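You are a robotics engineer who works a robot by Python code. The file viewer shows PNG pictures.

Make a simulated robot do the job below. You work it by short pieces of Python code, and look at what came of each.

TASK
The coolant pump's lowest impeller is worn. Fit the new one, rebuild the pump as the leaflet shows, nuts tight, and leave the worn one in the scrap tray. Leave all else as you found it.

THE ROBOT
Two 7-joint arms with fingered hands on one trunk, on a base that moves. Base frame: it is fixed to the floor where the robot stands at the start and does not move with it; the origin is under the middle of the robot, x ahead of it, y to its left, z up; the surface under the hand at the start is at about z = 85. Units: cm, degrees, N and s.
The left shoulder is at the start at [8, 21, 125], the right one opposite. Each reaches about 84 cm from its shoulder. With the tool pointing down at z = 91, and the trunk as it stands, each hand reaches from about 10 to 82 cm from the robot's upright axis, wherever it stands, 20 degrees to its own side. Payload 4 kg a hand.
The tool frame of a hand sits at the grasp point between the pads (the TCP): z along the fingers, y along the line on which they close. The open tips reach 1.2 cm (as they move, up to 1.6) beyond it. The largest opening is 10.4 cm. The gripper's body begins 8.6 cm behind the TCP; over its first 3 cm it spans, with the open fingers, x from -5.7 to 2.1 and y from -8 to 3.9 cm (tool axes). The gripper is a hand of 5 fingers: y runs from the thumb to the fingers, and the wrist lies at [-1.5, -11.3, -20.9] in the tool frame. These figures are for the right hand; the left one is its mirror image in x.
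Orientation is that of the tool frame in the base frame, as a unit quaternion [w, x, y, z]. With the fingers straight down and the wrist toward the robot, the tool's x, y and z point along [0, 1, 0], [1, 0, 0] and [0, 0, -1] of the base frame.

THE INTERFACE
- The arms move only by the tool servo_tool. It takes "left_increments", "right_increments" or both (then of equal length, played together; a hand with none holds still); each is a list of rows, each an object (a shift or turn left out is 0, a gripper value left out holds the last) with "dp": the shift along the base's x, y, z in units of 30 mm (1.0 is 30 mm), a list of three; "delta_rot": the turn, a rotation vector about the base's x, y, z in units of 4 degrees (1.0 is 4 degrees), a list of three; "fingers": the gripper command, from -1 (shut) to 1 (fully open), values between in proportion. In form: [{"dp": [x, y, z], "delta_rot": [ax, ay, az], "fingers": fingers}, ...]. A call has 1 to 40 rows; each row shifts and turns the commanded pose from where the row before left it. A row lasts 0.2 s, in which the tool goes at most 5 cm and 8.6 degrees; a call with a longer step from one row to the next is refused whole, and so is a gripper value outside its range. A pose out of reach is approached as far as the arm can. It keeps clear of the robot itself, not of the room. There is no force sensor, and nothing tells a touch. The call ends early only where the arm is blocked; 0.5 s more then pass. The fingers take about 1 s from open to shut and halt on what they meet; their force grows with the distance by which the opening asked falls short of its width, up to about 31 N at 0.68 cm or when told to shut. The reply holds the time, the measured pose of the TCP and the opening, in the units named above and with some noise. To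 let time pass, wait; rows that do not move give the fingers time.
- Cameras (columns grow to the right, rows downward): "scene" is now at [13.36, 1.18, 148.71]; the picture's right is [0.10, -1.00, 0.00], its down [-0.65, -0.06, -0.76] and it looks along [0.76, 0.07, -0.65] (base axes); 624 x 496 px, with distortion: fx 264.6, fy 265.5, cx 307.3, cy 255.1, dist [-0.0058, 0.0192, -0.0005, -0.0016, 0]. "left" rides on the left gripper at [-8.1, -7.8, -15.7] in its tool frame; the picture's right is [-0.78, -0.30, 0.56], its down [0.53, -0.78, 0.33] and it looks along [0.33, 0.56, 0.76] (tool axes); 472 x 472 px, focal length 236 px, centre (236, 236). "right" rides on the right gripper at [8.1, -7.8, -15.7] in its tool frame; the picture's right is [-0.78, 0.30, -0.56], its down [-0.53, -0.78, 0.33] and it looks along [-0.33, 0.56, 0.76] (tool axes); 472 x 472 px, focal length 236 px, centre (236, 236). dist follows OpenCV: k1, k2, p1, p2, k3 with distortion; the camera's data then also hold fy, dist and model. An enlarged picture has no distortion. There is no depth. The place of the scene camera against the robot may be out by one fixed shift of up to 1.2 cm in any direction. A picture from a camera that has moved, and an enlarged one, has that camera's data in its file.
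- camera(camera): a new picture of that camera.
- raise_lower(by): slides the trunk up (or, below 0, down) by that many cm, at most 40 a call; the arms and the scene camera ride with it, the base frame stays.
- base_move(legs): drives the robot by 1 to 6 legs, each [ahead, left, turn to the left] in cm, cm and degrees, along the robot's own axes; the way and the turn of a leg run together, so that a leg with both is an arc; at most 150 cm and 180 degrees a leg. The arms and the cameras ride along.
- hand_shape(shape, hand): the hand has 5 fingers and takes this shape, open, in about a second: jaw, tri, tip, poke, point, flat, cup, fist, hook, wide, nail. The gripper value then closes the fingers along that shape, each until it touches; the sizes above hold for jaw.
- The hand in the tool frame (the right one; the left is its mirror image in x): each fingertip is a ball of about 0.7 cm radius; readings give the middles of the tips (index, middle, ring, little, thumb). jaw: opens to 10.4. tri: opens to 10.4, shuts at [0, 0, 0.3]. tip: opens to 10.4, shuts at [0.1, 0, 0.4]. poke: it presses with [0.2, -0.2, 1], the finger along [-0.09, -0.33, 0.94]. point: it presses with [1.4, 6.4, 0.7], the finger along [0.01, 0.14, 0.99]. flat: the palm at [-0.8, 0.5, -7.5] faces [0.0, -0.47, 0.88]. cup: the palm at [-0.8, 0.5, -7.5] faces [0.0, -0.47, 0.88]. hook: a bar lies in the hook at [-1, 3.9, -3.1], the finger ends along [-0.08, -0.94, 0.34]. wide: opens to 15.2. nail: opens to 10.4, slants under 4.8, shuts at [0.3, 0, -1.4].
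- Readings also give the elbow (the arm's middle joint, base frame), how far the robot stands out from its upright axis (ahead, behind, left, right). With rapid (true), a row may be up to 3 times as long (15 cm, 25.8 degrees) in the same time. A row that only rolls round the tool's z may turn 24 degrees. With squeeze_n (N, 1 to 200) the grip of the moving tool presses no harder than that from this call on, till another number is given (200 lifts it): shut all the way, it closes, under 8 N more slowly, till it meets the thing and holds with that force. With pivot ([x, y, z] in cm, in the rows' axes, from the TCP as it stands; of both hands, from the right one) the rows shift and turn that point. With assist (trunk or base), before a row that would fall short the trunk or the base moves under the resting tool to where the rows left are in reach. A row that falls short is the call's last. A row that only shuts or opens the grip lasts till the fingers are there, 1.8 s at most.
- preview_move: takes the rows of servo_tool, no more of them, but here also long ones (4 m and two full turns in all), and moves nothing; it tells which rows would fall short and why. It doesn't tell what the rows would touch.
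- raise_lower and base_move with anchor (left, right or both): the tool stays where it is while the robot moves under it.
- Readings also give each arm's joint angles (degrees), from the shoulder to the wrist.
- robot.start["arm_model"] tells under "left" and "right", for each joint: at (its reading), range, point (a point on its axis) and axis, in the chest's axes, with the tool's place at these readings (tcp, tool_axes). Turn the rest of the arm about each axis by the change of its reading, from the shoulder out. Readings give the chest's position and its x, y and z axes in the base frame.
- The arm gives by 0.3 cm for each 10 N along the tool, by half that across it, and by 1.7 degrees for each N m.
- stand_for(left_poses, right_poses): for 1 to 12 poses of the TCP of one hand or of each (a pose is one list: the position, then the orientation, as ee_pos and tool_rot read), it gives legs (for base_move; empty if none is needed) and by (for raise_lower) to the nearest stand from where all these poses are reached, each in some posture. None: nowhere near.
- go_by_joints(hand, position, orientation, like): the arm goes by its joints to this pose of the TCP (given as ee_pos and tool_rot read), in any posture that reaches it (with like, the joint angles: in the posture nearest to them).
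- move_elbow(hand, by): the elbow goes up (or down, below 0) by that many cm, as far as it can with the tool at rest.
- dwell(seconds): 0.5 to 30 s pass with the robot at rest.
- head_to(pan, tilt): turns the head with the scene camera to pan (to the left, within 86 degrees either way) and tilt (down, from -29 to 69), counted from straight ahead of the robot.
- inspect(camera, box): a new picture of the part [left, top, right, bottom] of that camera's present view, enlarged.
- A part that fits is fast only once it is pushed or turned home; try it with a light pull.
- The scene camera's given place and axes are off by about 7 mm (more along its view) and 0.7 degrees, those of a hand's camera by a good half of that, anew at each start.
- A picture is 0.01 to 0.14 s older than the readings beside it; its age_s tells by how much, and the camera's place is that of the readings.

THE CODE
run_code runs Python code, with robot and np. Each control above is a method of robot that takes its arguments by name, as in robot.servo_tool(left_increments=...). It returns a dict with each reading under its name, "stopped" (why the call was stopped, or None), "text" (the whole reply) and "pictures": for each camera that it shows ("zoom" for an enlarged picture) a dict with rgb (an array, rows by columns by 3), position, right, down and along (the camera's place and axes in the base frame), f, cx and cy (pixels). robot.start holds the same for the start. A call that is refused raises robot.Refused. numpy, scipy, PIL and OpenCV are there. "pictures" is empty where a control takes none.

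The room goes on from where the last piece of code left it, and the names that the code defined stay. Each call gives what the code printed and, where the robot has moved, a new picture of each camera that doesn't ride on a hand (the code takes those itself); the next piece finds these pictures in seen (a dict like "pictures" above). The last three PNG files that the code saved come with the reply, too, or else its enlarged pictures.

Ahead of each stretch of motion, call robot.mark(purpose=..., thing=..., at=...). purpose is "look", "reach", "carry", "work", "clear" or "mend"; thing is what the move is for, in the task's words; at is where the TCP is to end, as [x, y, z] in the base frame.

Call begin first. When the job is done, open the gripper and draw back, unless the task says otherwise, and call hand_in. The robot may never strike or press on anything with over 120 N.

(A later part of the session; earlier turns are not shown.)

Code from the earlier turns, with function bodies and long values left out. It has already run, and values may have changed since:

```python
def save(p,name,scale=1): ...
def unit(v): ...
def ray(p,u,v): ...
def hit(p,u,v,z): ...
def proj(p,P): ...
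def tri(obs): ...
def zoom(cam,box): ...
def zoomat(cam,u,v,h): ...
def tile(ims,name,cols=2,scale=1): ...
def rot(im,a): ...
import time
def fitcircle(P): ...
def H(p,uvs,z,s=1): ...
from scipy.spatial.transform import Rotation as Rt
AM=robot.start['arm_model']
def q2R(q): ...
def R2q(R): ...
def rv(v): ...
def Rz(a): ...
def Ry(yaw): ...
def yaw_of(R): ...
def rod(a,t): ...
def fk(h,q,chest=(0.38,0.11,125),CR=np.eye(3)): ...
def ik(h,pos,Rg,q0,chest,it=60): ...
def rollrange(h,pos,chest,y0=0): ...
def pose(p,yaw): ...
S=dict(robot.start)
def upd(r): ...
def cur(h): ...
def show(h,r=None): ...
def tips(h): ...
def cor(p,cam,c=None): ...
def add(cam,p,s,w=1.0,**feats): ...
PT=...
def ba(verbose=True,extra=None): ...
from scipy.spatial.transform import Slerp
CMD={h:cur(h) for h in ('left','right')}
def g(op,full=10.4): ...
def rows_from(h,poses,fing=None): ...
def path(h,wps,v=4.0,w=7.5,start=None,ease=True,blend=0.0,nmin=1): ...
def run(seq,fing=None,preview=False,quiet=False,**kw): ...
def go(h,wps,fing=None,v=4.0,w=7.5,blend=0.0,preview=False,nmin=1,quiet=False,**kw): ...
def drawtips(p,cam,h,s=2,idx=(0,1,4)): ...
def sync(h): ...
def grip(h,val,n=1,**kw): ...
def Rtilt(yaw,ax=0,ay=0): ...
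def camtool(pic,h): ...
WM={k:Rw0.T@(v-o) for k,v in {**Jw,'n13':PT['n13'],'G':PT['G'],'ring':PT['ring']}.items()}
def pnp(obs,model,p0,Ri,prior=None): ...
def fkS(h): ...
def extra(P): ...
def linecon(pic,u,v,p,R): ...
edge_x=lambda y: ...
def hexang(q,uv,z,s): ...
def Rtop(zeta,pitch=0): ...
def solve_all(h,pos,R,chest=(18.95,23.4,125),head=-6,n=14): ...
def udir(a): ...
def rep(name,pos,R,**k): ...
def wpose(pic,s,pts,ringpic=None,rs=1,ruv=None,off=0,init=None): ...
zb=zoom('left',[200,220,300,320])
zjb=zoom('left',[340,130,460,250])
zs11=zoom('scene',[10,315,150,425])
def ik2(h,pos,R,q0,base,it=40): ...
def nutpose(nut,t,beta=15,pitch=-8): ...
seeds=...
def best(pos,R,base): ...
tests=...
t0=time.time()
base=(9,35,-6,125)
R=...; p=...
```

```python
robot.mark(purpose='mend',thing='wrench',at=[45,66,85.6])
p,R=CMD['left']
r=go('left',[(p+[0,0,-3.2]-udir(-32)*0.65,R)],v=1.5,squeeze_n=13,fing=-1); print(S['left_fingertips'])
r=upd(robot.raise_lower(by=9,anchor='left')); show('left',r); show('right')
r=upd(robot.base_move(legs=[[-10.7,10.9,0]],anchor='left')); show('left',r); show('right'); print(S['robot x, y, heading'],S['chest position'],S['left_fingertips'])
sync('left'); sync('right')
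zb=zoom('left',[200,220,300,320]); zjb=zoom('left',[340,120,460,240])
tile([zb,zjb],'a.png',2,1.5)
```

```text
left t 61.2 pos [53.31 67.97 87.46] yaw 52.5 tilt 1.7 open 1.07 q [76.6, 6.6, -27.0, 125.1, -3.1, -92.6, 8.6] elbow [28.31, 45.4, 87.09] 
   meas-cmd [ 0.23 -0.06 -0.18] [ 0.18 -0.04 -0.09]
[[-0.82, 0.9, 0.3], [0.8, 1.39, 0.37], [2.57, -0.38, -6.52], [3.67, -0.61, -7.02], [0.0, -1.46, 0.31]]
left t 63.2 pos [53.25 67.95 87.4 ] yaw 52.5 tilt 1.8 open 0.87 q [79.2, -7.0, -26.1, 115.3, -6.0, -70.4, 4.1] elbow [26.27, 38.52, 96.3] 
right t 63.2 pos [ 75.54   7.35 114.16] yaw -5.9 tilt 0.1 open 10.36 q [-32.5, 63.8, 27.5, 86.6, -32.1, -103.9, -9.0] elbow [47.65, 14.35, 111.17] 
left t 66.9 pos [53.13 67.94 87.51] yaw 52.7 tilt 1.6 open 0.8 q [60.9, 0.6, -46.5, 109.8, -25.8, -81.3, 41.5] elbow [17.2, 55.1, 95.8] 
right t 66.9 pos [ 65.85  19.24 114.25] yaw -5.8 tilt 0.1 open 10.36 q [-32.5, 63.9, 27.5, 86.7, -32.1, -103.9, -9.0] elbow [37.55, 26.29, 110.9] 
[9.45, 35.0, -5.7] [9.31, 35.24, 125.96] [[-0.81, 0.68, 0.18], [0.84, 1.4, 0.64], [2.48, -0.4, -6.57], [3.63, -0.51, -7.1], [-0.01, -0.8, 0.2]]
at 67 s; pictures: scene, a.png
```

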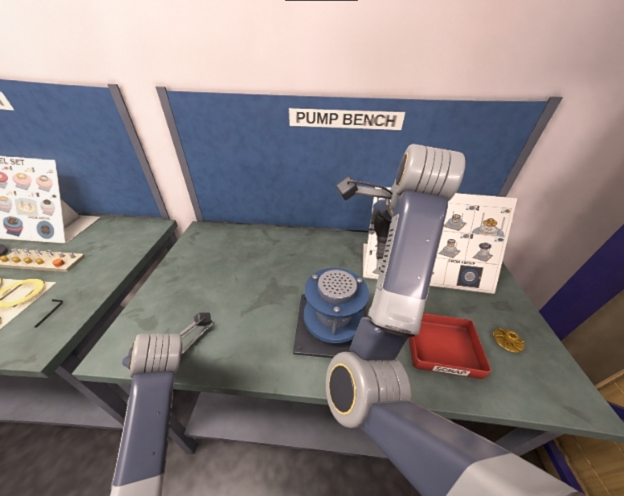

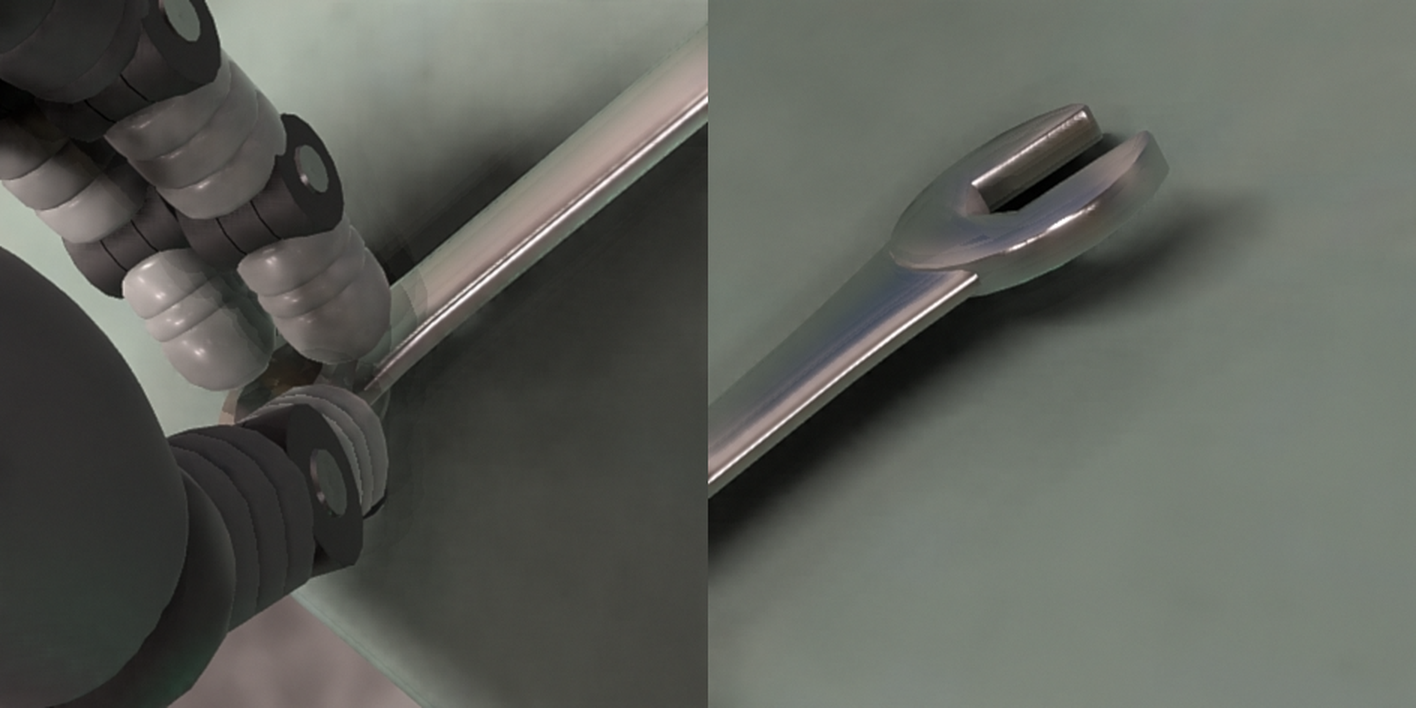

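```python
p,R=CMD['left']
wps=[((49,66.95,87.2),Rtilt(61,-1.5)),((46.5,66.3,86.7),Rtilt(66,-1.5)),((45.15,66,86.35),Rtilt(68,-1.5))]
robot.mark(purpose='mend',thing='wrench',at=[45.15,66,86.35])
r=go('left',wps,v=1.6); print(S['left_fingertips'])
pl9=robot.camera(camera='left')['pictures']['left']; save(pl9,'a.png',2)
zb=zoom('left',[200,220,300,320]); zjb=zoom('left',[340,110,460,230])
tile([zb,zjb],'b.png',2,1.5)
```

```text
left t 68.8 pos [45.09 66.06 86.33] yaw 68.0 tilt 1.7 open 0.65 q [59.0, -18.7, -41.8, 118.2, -42.6, -78.8, 51.3] elbow [11.03, 47.08, 98.08] 
   meas-cmd [-0.06  0.06 -0.02] [ 0.08 -0.31 -0.04]
[[-0.81, 0.68, 0.18], [0.84, 1.4, 0.64], [2.48, -0.4, -6.57], [3.63, -0.51, -7.1], [-0.01, -0.8, 0.2]]
at 69 s; pictures: scene, a.png, b.png
```

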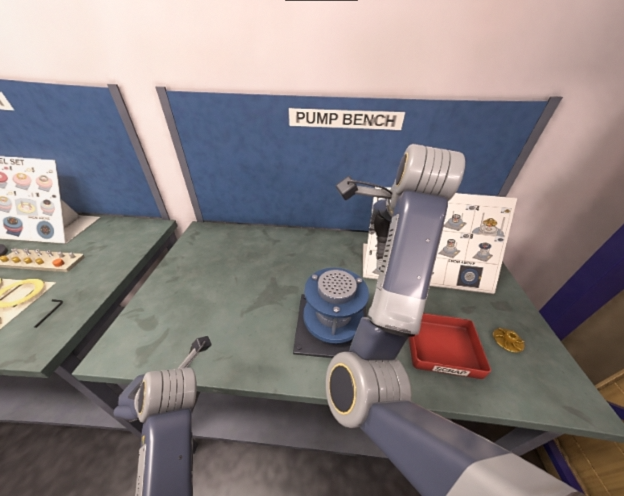

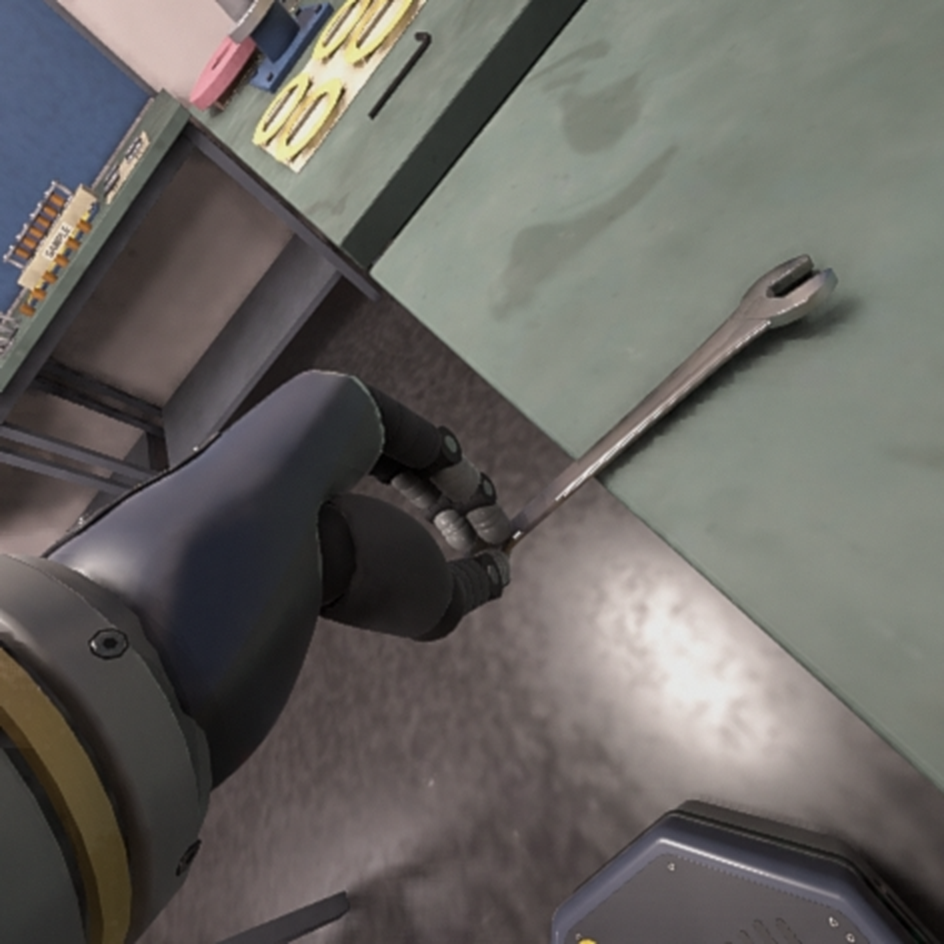

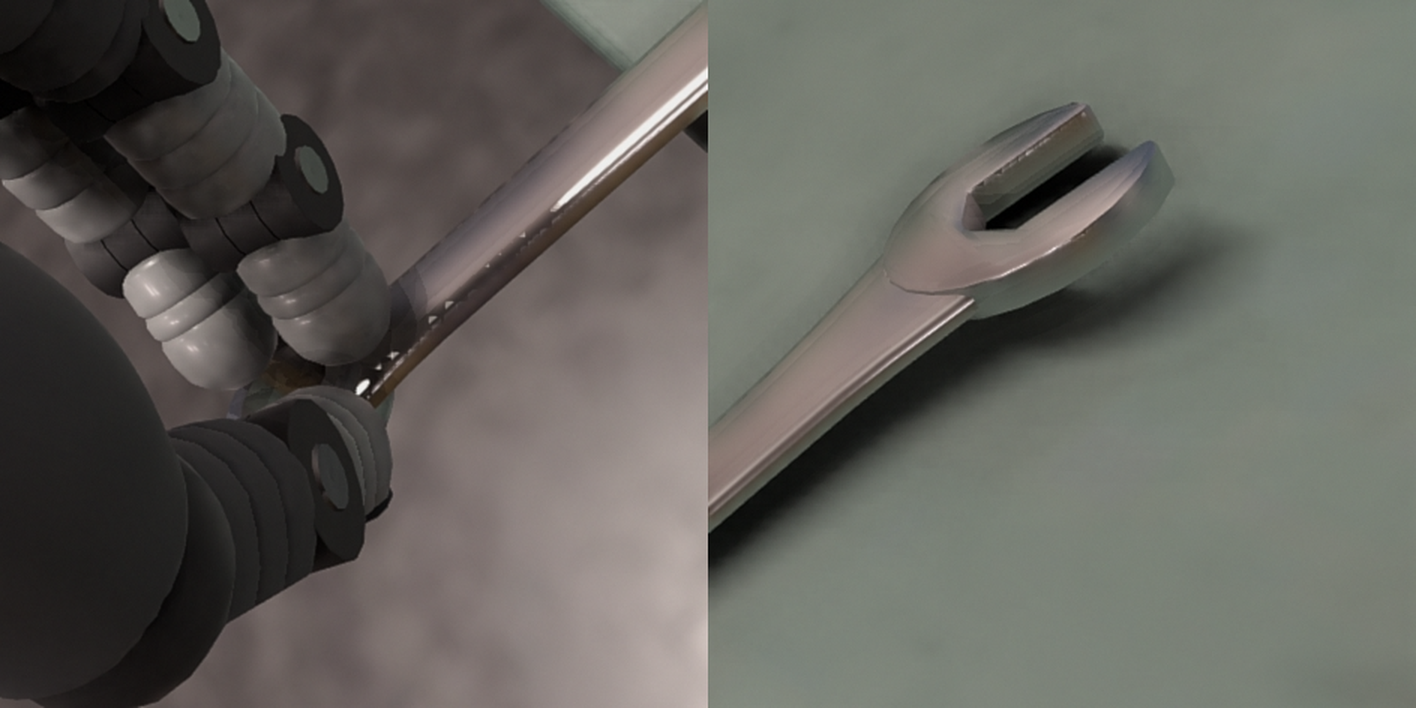

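```python
robot.mark(purpose='clear',thing='wrench',at=[45,66,89.5])
p,R=CMD['left']
ps=[(p,R)]*3+path('left',[(p+[0,0,3.2],R)],v=1.5)
r=run({'left':ps},{'left':[g(1.3),g(2.2),g(3.4)]}); print(S['left_fingertips'])
pl9=robot.camera(camera='left')['pictures']['left']; save(pl9,'a.png',2)
zb=zoom('left',[220,220,340,340]); zjb=zoom('left',[330,120,450,240])
tile([zb,zjb],'b.png',2,1.5)
```

```text
left t 71.9 pos [45.16 65.94 89.49] yaw 68.0 tilt 1.7 open 3.13 q [58.9, -14.7, -45.1, 122.5, -41.8, -87.1, 49.6] elbow [12.48, 48.79, 97.48] 
   meas-cmd [ 0.01 -0.06 -0.06] [ 0.1  -0.19 -0.02]
[[-0.92, 2.37, 0.39], [0.9, 2.37, 0.41], [2.57, -0.67, -5.56], [3.57, -0.82, -6.19], [0.12, -2.48, 0.32]]
at 72 s; pictures: scene, a.png, b.png
```

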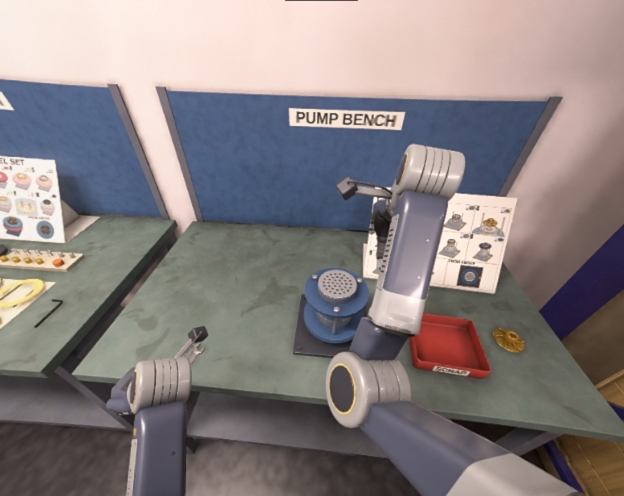

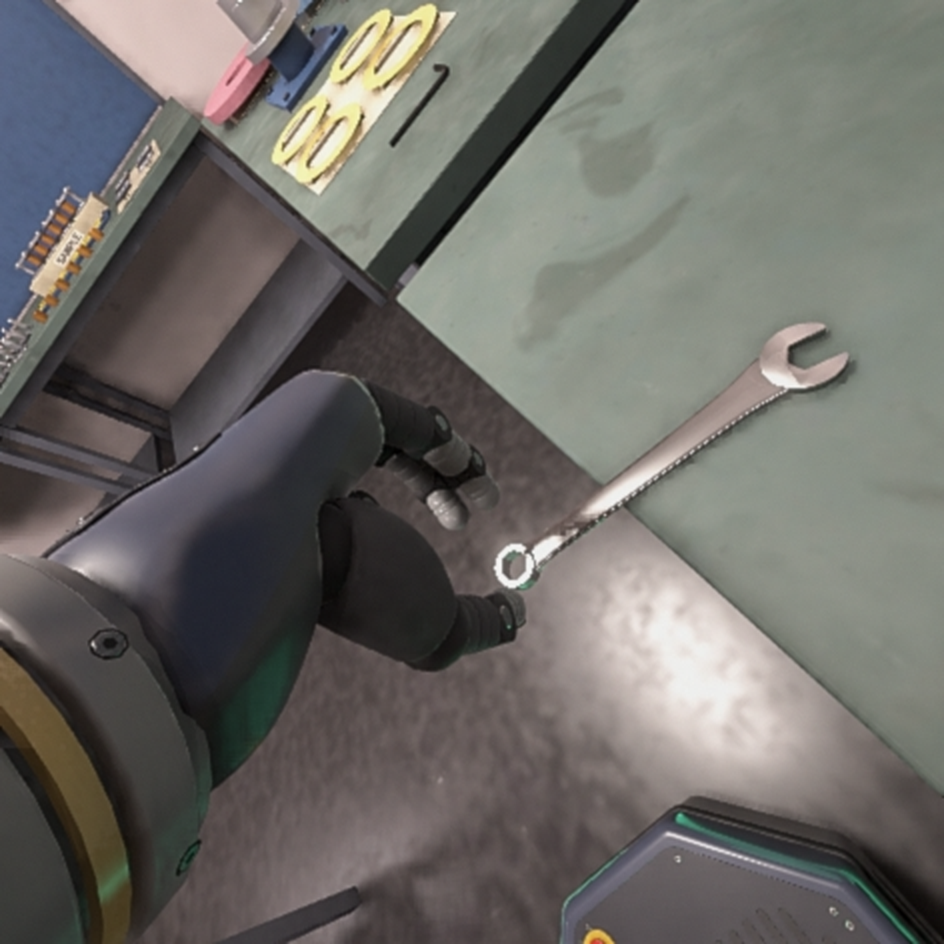

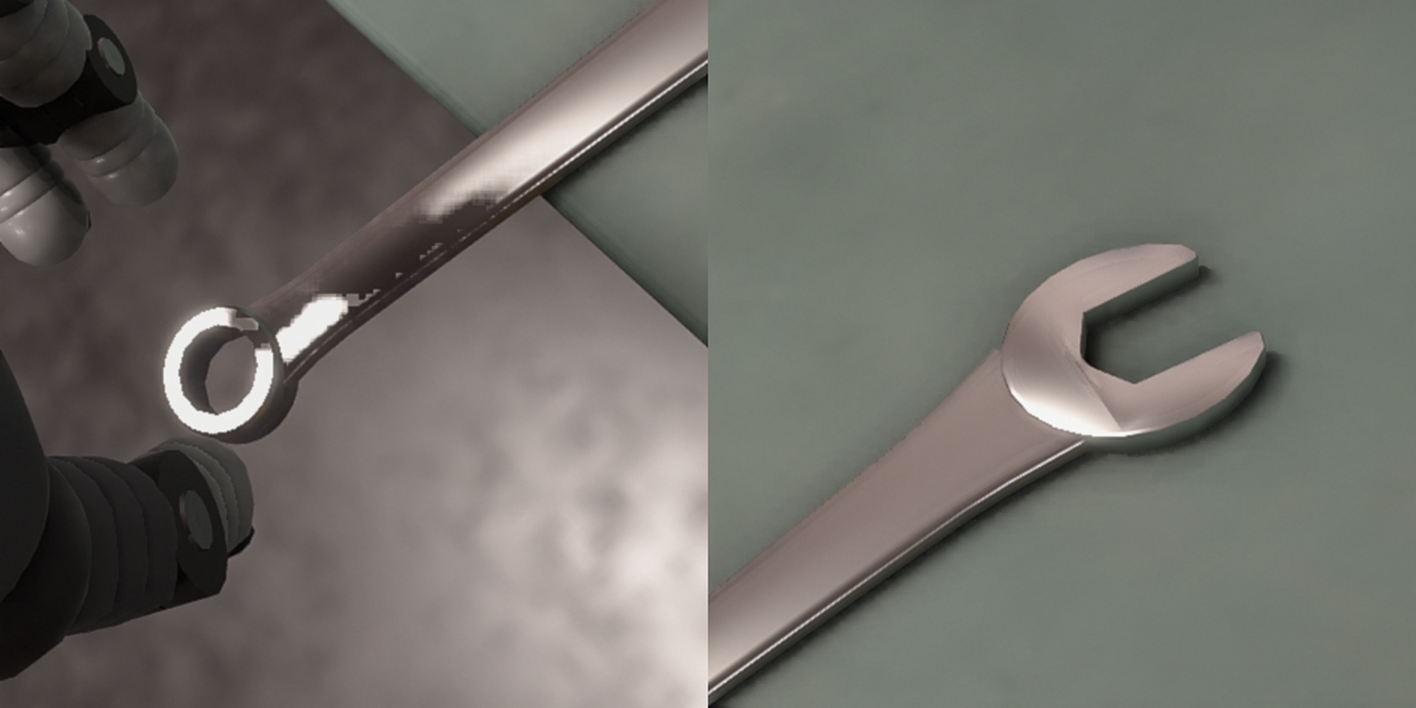

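```python
pw,Rwr=wpose(zjb,1.5,dict(j2b=(1085,313),j1b=(1137,384),tip2b=(1195,253),tip1b=(1256,332)),zb,1.5,(218,370),off=708)
q=cor(zb,'left'); print('edge',[hit(q,u/1.5,v/1.5,84.85) for u,v in [(330,0),(478,135),(700,340)]], edge_x(65))
q2=cor(zjb,'left'); jj=(hit(q2,(1085-708)/1.5,313/1.5,85.42)+hit(q2,(1137-708)/1.5,384/1.5,85.42))/2; rr=hit(q,218/1.5,370/1.5,85.47); print(jj,rr,np.linalg.norm(jj-rr))
axw=Rwr[:,0]*[1,1,0]; axw=unit(axw); thw=np.degrees(np.arctan2(axw[1],axw[0]))
gp=rr-2.75*axw; gp[2]=85.05; print('grasp point',gp,'theta',thw,'off edge',edge_x(gp[1])-gp[0])
base=(9.31-0.5,35.24-0.35,-5.7,125.96)
zeta=-90; Rg=Rtop(zeta,-5)
pre=gp-Rg[:,2]*9+[-1.5,0,5]
b=best(pre,Rg,base); print(pre,b)
CRh=np.array(S['chest axes']).T; ch=np.array(S['chest position'])
q0=np.array(S['left_joint angles'])
for t in np.linspace(0,1,9):
    p,R,P,A=fk('left',q0+(b[0]-q0)*t,ch,CRh); print(round(t,2),p,'elbow',P[3],'wrist',P[5],'cam',p+R@[-8.1,-7.8,-15.7],'knuckle',p+R@[0,6,-4])
```

```text
jaw [59.51 62.51 85.14] theta,pitch,roll [165.09   0.03  -2.56] rms 1.5 | tool: jaw [-14.58   2.07   4.45] ring [0.38 0.49 4.36] euler [-7.1   0.32 -0.93]
edge [array([51.01, 70.01, 84.85]), array([50.59, 66.08, 84.85]), array([50.07, 61.47, 84.85])] 50.41976
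[59.15 62.69 85.42] [45.01 66.7  85.47] 14.693696239691505
grasp point [47.67 66.   85.05] theta 165.08626504388323 off edge 2.850941019296698
[46.17 74.96 90.83] (array([  89.22,   73.44, -113.77,   52.22,  -48.25,   89.25, -129.11]), np.float64(0.0004802474569369839), np.float64(17.77717623532196), array([ 20.48,  84.21, 118.29]))
0.0 [44.91 65.91 89.68] elbow [12.56 48.87 97.33] wrist [ 38.92  55.4  110.22] cam [ 49.23  55.2  105.16] knuckle [47.11 71.35 93.87]
0.12 [56.35 68.68 94.02] elbow [16.04 53.47 96.13] wrist [ 43.12  55.68 109.  ] cam [ 52.51  52.22 103.36] knuckle [60.39 70.07 99.83]
0.25 [65.83 68.59 99.53] elbow [18.97 58.6  96.13] wrist [ 46.76  56.64 107.41] cam [54.36 53.05 99.58] knuckle [ 69.4   64.94 104.62]
0.38 [ 72.47  65.62 103.71] elbow [21.18 63.97 97.33] wrist [ 49.69  58.76 105.33] cam [56.44 58.01 96.07] knuckle [ 73.96  58.75 105.32]
0.5 [ 75.47  61.29 104.29] elbow [22.59 69.3  99.69] wrist [ 51.7   62.54 102.94] cam [59.19 65.15 94.64] knuckle [ 74.63  54.73 101.42]
0.62 [ 74.23  58.42 100.61] elbow [ 23.15  74.25 103.12] wrist [ 52.52  68.29 100.77] cam [61.75 72.09 95.1 ] knuckle [71.95 55.1  94.62]
0.75 [68.46 59.67 94.57] elbow [ 22.92  78.55 107.49] wrist [51.82 75.98 99.62] cam [62.56 78.   96.1 ] knuckle [66.14 60.36 87.78]
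0.88 [58.62 65.79 90.03] elbow [ 22.    81.93 112.6 ] wrist [ 49.28  85.13 100.38] cam [60.21 83.65 97.21] knuckle [57.34 69.29 83.86]
1.0 [46.19 74.88 90.74] elbow [ 20.57  84.18 118.25] wrist [ 44.76  94.74 103.86] cam [54.34 89.83 99.86] knuckle [46.19 79.39 85.11]
at 72 s; pictures: none, as the robot has not moved
```

```python
sync('left'); p,R=CMD['left']
pre=gp-Rg[:,2]*5+[-0.5,0,0.3]
Rm=Slerp([0,1],Rt.from_matrix([R,Rg]))
wps=[(np.array([45.2,71,90.5]),Rm(0.5).as_matrix()),(np.array([46,73,87.5]),Rm(0.9).as_matrix()),(pre,Rg)]
go('left',wps,preview=True,blend=1)
qq=np.array(S['left_joint angles'])
for pp,RR in path('left',wps,blend=1):
    qq,e=ik('left',CRh.T@(pp-ch),CRh.T@RR,qq,(0,0,0),12); print(np.round(qq),round(e,2),fk('left',qq,ch,CRh)[2][3])
```

```text
14 rows: every row is in reach
left fingertips at the last pose, as now bent (base frame): [[48.0, 70.8, 83.5], [46.2, 70.8, 83.5], [44.6, 76.5, 87.1], [43.5, 77.1, 87.2], [47.0, 70.5, 88.3]]
[ 62. -11. -46. 122. -36. -91.  48.] 0.0 [13.92 50.09 96.81]
[ 65.  -5. -44. 121. -25. -98.  47.] 0.0 [15.95 52.59 96.2 ]
[  67.    2.  -41.  119.  -14. -104.   47.] 0.0 [17.65 55.3  95.96]
[  68.    7.  -36.  116.   -5. -109.   47.] 0.0 [19.07 57.71 96.04]
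[  68.   12.  -32.  112.    4. -113.   47.] 0.34 [20.29 59.78 96.31]
[  70.   17.  -30.  107.   12. -113.   48.] 2.12 [21.14 61.89 96.76]
[  76.   21.  -33.  101.   21. -113.   51.] 3.01 [21.24 64.22 97.41]
[  83.   26.  -40.   94.   32. -113.   55.] 2.63 [20.5  66.87 98.34]
[  89.   31.  -49.   86.   44. -113.   59.] 1.09 [19.34 69.7  99.68]
[  91.   35.  -53.   79.   53. -112.   60.] 0.0 [ 18.96  71.67 100.86]
[  91.   39.  -58.   70.   62. -110.   60.] 0.0 [ 18.88  73.44 102.12]
[  90.   42.  -62.   62.   71. -108.   59.] 0.0 [ 19.25  74.73 103.17]
[  89.   44.  -66.   55.   78. -105.   58.] 0.0 [ 19.79  75.55 103.9 ]
[  88.   45.  -70.   52.   84. -103.   58.] 0.0 [ 20.03  76.17 104.5 ]
at 72 s; pictures: scene
```

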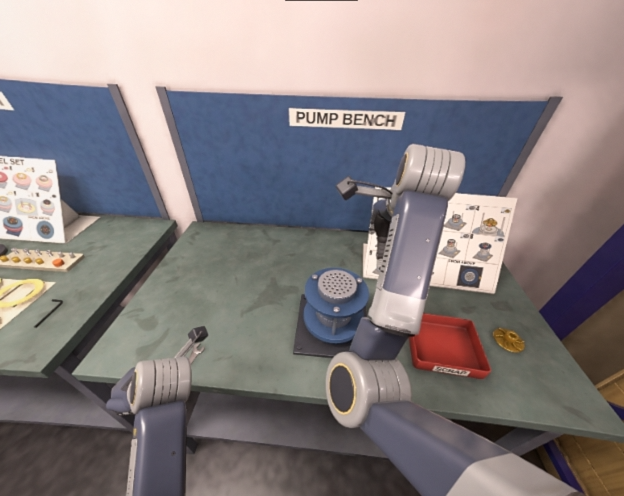

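```python
robot.mark(purpose='reach',thing='wrench',at=list(gp))
sync('right')
pl_=path('left',[(np.array([46,72,101.0]),Rtilt(50,-15))])
pr_=path('right',[(np.array([71,2,109.0]),Ry(45))])
run({'left':list(pl_),'right':list(pr_)},preview=True)
r=run({'left':pl_,'right':pr_},{'right':g(5)})
q0=np.array(S['left_joint angles']); pe=gp-Rg[:,2]*7+[-1.5,0,13]; b=best(pe,Rg,base); print(pe,b)
for t in np.linspace(0,1,9):
    p,R,P,A=fk('left',q0+(b[0]-q0)*t,ch,CRh); print(round(t,2),p,'elbow',P[3],'wrist',P[5],'cam',p+R@[-8.1,-7.8,-15.7],'knuckle',p+R@[0,6,-4])
pr2=robot.camera(camera='right')['pictures']['right']; save(pr2,'a.png',2)
```

```text
9 rows: every row is in reach
left fingertips at the last pose, as now bent (base frame): [[48.2, 73.3, 101.4], [46.8, 74.5, 101.4], [42.7, 72.0, 106.4], [41.6, 72.5, 106.9], [44.4, 70.3, 100.2]]
right fingertips at the last pose, as now bent (base frame): [[74.6, 6.4, 108.7], [75.9, 5.3, 108.6], [77.1, 4.1, 109.0], [78.0, 2.9, 110.9], [66.8, -2.3, 108.8]]
left t 74.8 pos [ 45.98  71.96 101.1 ] yaw 49.8 tilt 15.1 open 3.13 q [60.9, -6.2, -34.3, 138.6, -25.0, -84.5, 18.4] elbow [15.29, 52.15, 96.26] 
   meas-cmd [-0.02 -0.04  0.1 ] [ 0.22  0.13 -0.09]
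right t 74.8 pos [ 71.04   1.88 109.1 ] yaw 45.1 tilt 0.2 open 4.99 q [3.6, 74.5, 34.8, 48.0, 1.2, -104.4, -69.1] elbow [43.06, 10.13, 116.5] 
   meas-cmd [ 0.04 -0.12  0.1 ] [ 0.06 -0.15  0.08]
[46.17 72.97 98.66] (array([  93.09,   85.56, -115.36,   67.3 ,  -39.86,   87.32, -121.69]), np.float64(0.0003343431458263309), np.float64(13.914773602458027), array([ 18.57,  85.22, 124.59]))
0.0 [ 45.62  72.02 101.21] elbow [15.37 51.84 96.34] wrist [ 33.92  60.37 118.41] cam [ 44.35  57.87 114.29] knuckle [ 48.67  75.64 106.64]
0.12 [ 55.39  75.08 108.73] elbow [18.57 57.06 95.99] wrist [ 38.65  60.89 118.04] cam [ 48.26  57.58 112.71] knuckle [ 58.68  74.27 115.09]
0.25 [ 63.3   73.9  116.92] elbow [21.03 62.65 96.94] wrist [ 43.    61.4  117.43] cam [ 52.04  59.54 110.6 ] knuckle [ 65.75  68.86 121.46]
0.38 [ 68.85  68.8  122.54] elbow [22.63 68.27 99.17] wrist [ 46.77  62.49 116.13] cam [ 55.91  63.41 109.25] knuckle [ 70.01  61.7  123.08]
0.5 [ 71.64  62.04 122.92] elbow [ 23.3   73.57 102.59] wrist [ 49.68  64.85 114.08] cam [ 59.54  67.92 109.07] knuckle [ 71.67  55.9  119.13]
0.62 [ 71.18  57.18 117.49] elbow [ 23.08  78.18 107.07] wrist [ 51.37  69.11 111.69] cam [ 62.17  72.11 109.2 ] knuckle [ 70.53  54.22 110.94]
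0.75 [ 66.8   57.36 108.62] elbow [ 22.11  81.81 112.39] wrist [ 51.38  75.51 109.77] cam [ 62.78  76.24 108.6 ] knuckle [ 66.06  58.04 101.48]
0.88 [ 58.2   63.36 100.82] elbow [ 20.56  84.2  118.31] wrist [ 49.27  83.72 109.42] cam [ 60.33  81.36 107.48] knuckle [57.82 66.66 94.42]
1.0 [46.21 72.89 98.57] elbow [ 18.68  85.2  124.56] wrist [ 44.78  92.75 111.68] cam [ 54.35  87.84 107.69] knuckle [46.2  77.4  92.94]
at 75 s; pictures: scene, a.png
```

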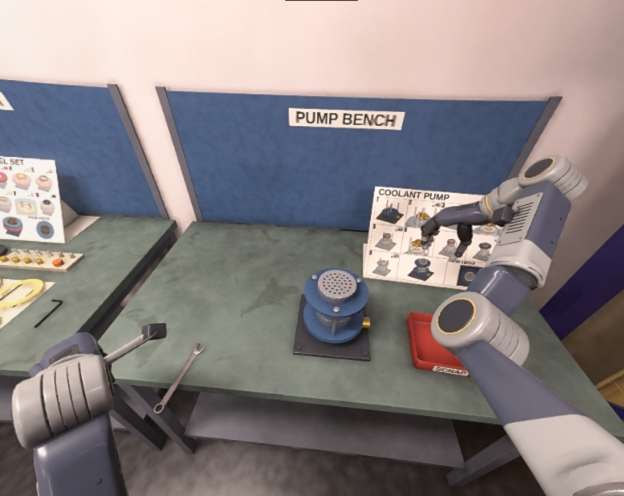

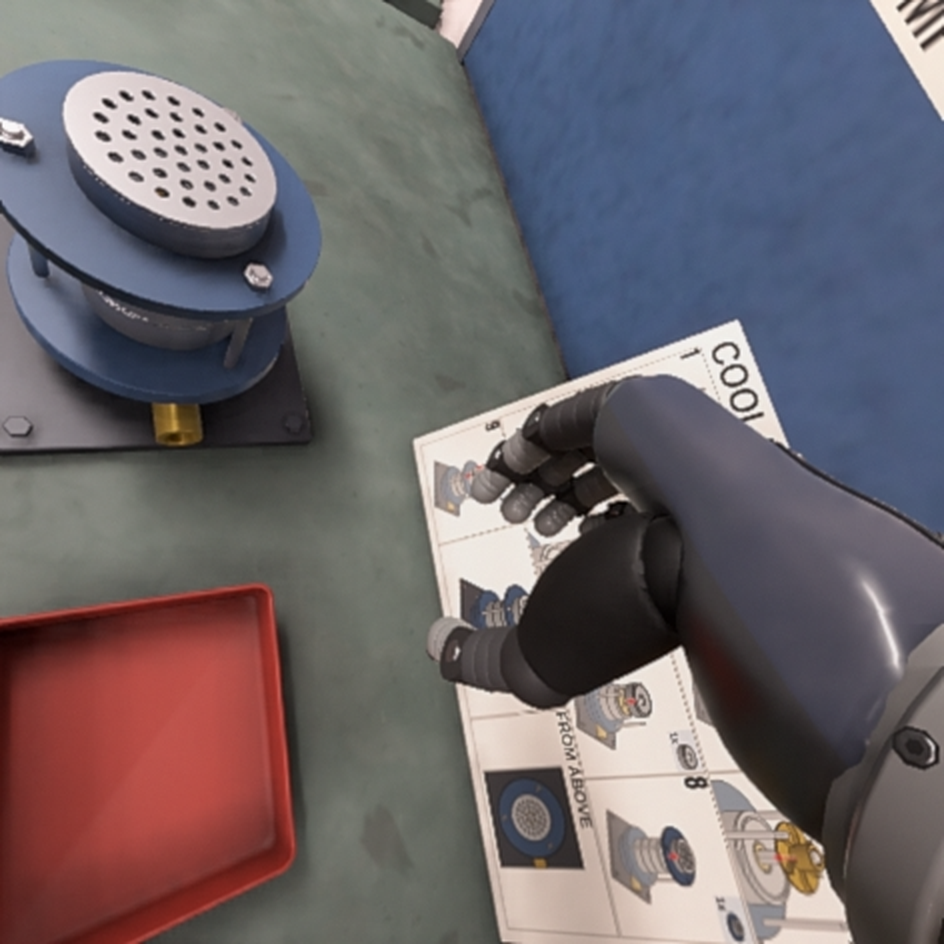

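```python
zr1=zoom('right',[0,20,165,185]); zr2=zoom('right',[0,150,165,240])
zs13=zoom('scene',[285,262,389,362]); zs14=zoom('scene',[370,180,520,300])
save(zr1,'a.png',2.5); save(zs13,'b.png',2)
try:
    r=upd(robot.go_by_joints(hand='left',position=[float(x) for x in pe],orientation=[float(x) for x in R2q(Rg)],like=[float(x) for x in b[0]])); show('left',r); print(r['text'][:900])
except robot.Refused as ex: print('refused',ex)
```

```text
left t 84.4 pos [46.24 72.97 98.68] yaw 93.0 tilt 85.2 open 3.13 q [94.3, 85.2, -113.5, 68.4, -41.2, 88.0, -120.3] elbow [18.06, 85.01, 124.04] 
time_s: 84.4
left_ee_pos: [46.24, 72.97, 98.68]
left_tool_rot: [-0.001, -0.002, 0.736, -0.677]
left_opening: 3.13
left_shape: tri
left_fingertips: [[-0.92, 2.37, 0.39], [0.9, 2.37, 0.41], [2.57, -0.67, -5.56], [3.57, -0.82, -6.19], [-0.03, -2.55, 0.29]]
left_joint angles: [94.3, 85.2, -113.5, 68.4, -41.2, 88.0, -120.3]
left_elbow: [18.06, 85.01, 124.04]
right_ee_pos: [70.9, 2.05, 109.0]
right_tool_rot: [0.001, 0.382, 0.924, 0.001]
right_opening: 4.99
right_shape: jaw
right_fingertips: [[0.6, 3.2, 0.44], [-1.13, 3.17, 0.24], [-2.73, 3.3, -0.01], [-4.19, 3.59, -1.21], [-0.06, -3.29, 0.25]]
right_joint angles: [3.0, 75.2, 36.4, 47.9, -0.6, -104.6, -69.7]
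right_elbow: [43.03, 10.08, 116.47]
trunk travel left (down, up): [-63.5, 20.5]
robot x, y, heading: [9.45, 34.99, -5.7]
stands out: [72.1, 27.0, 66.9, 42.2]
chest position: [9.27, 35.2, 125.78]
chest axes: [[0.9949, -0.101, -0.0025], [0.10
at 84 s; pictures: scene, a.png, b.png
```

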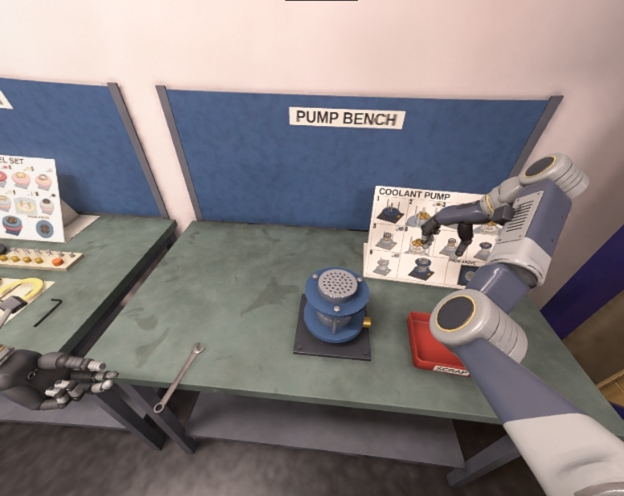

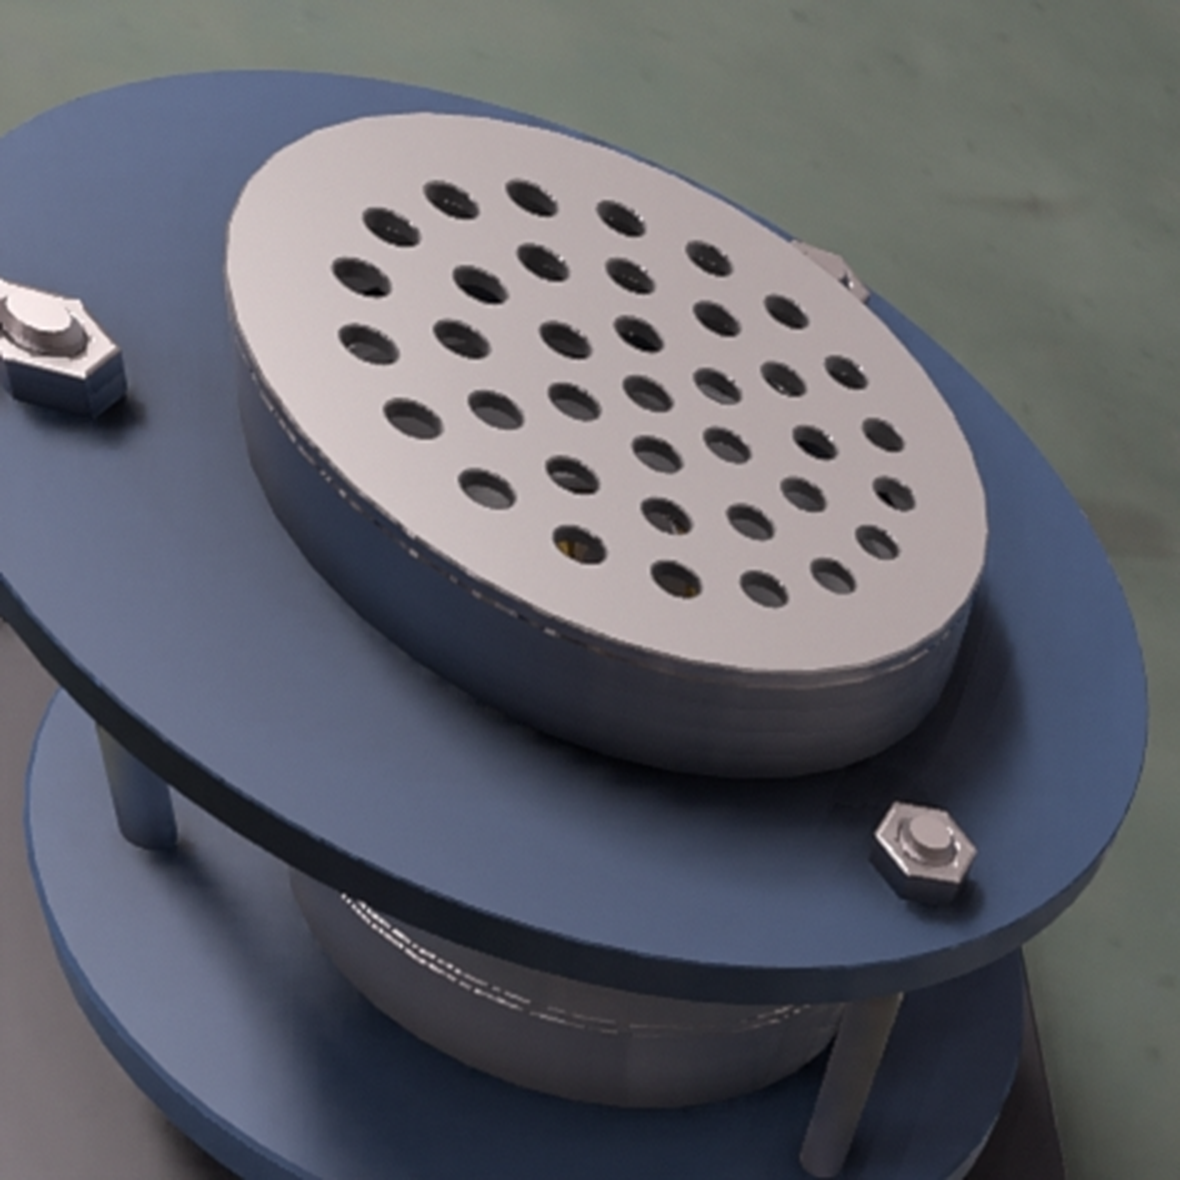

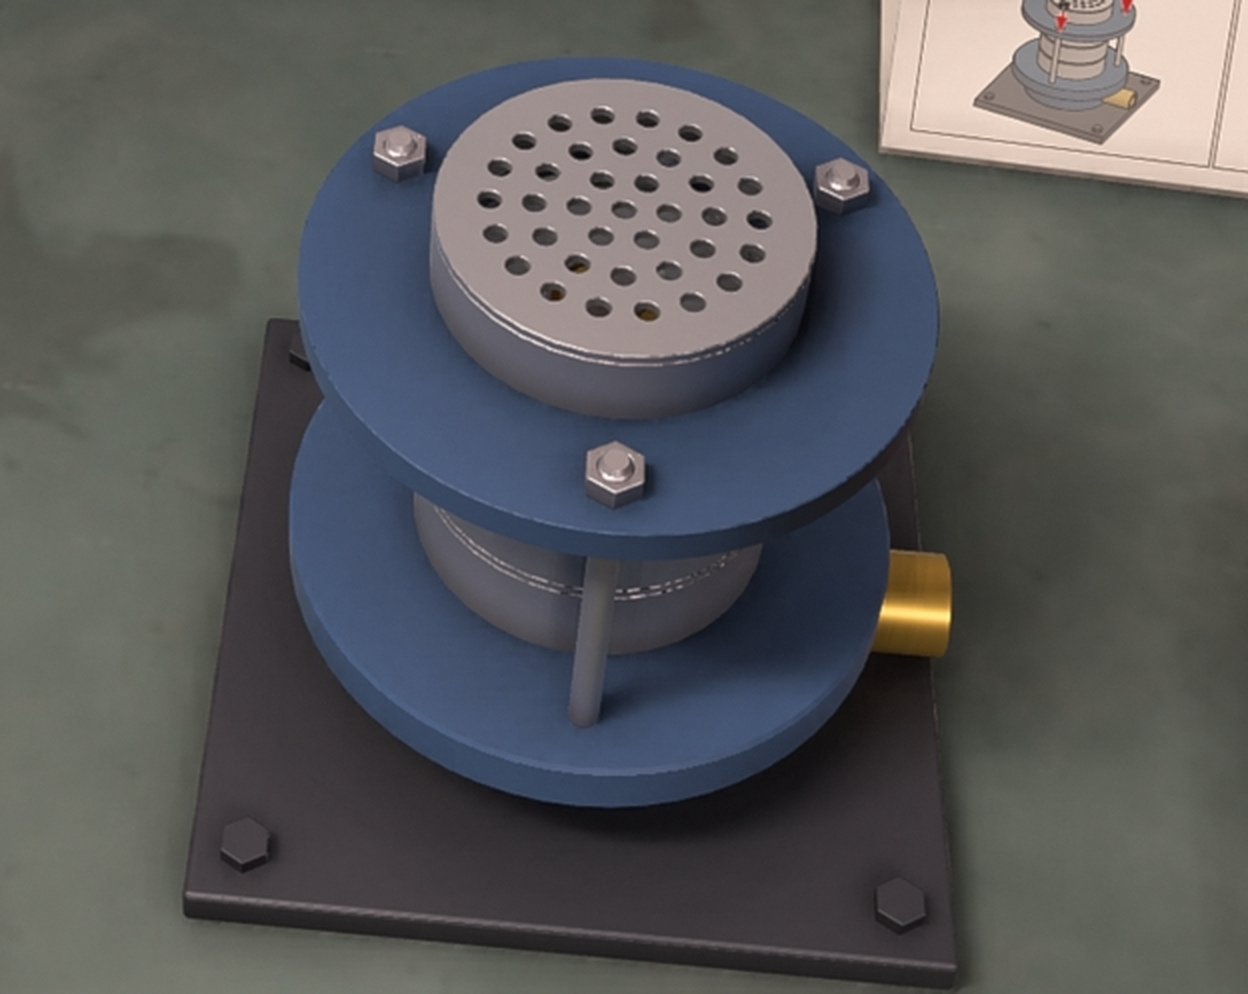

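```python
add('right',zr1,2.5,0.7,A=(38,310),B=(931,832),S=(647,393))
add('scene',zs13,2,A=(615,459),B=(843,174),C=(399,141),S=(623,209),bFL=(244,840),bFR=(900,902))
PT['bFR']=[57,19,86.5]
pl10=robot.camera(camera='left')['pictures']['left']; save(pl10,'a.png',2)
q=cor(pl10,'left'); print(proj(q,[PT['S'],pw,rr]))
def zoomP(cam,P,h,pic=None):
    pic=robot.camera(camera=cam)['pictures'][cam] if pic is None else pic
    u,v=proj(cor(pic,cam),P)[0]; W,Hh=(624,496) if cam=='scene' else (472,472); hv=h*Hh/W
    u=np.clip(u,h,W-h); v=np.clip(v,hv,Hh-hv); return zoom(cam,[u-h,v-hv,u+h,v+hv])
zl13=zoomP('left',PT['S']-[0,0,5],55); save(zl13,'b.png',2)
zs15=zoom('scene',[140,335,235,420]); save(zs15,'c.png',2)
```

```text
[[472.16 308.97]
 [336.93 160.4 ]
 [232.37 210.26]]
at 84 s; pictures: a.png, b.png, c.png
```

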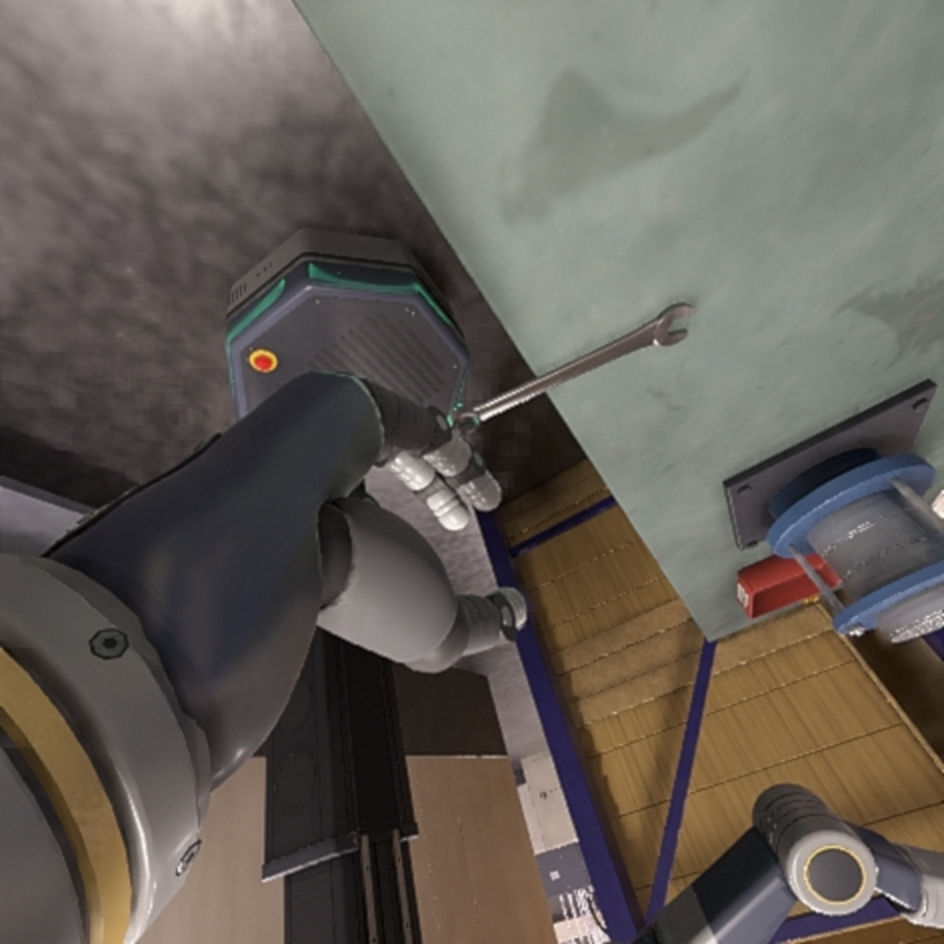

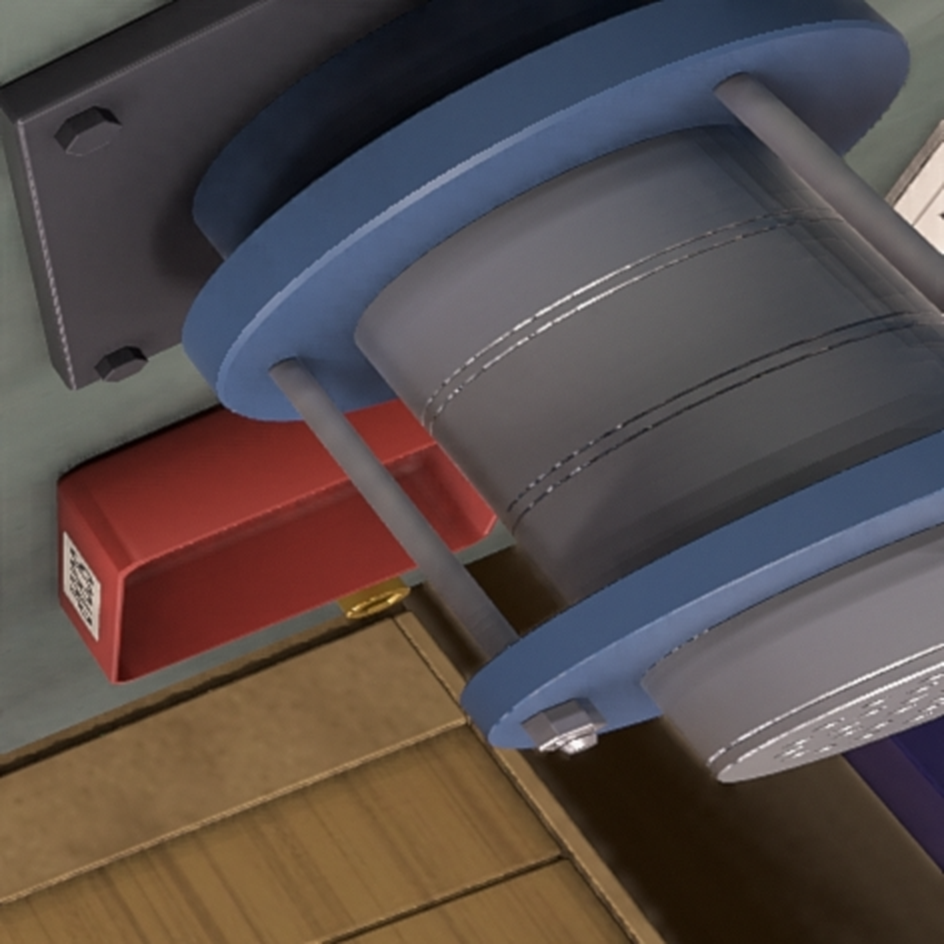

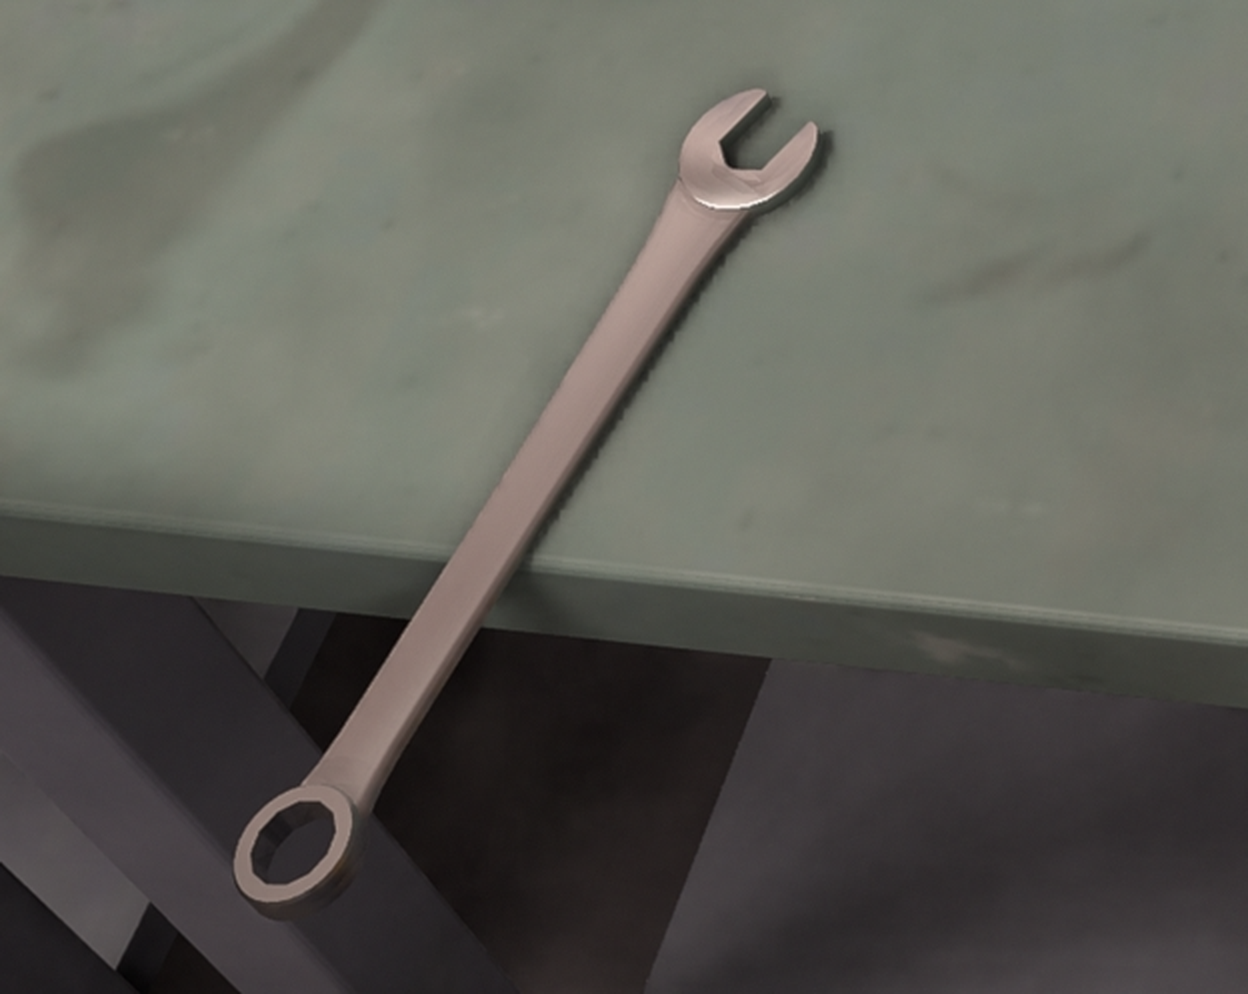

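```python
zl14=zoomP('left',pw,30,pl10); zl15=zoomP('left',rr,30,pl10); zl16=zoomP('left',PT['bBL'],30,pl10); zl17=zoomP('left',PT['A'],16,pl10)
tile([zl14,zl15,zl16,zl17],'a.png',2,1.3); save(zr2,'b.png',2)
```

```text
at 84 s; pictures: a.png, b.png
```

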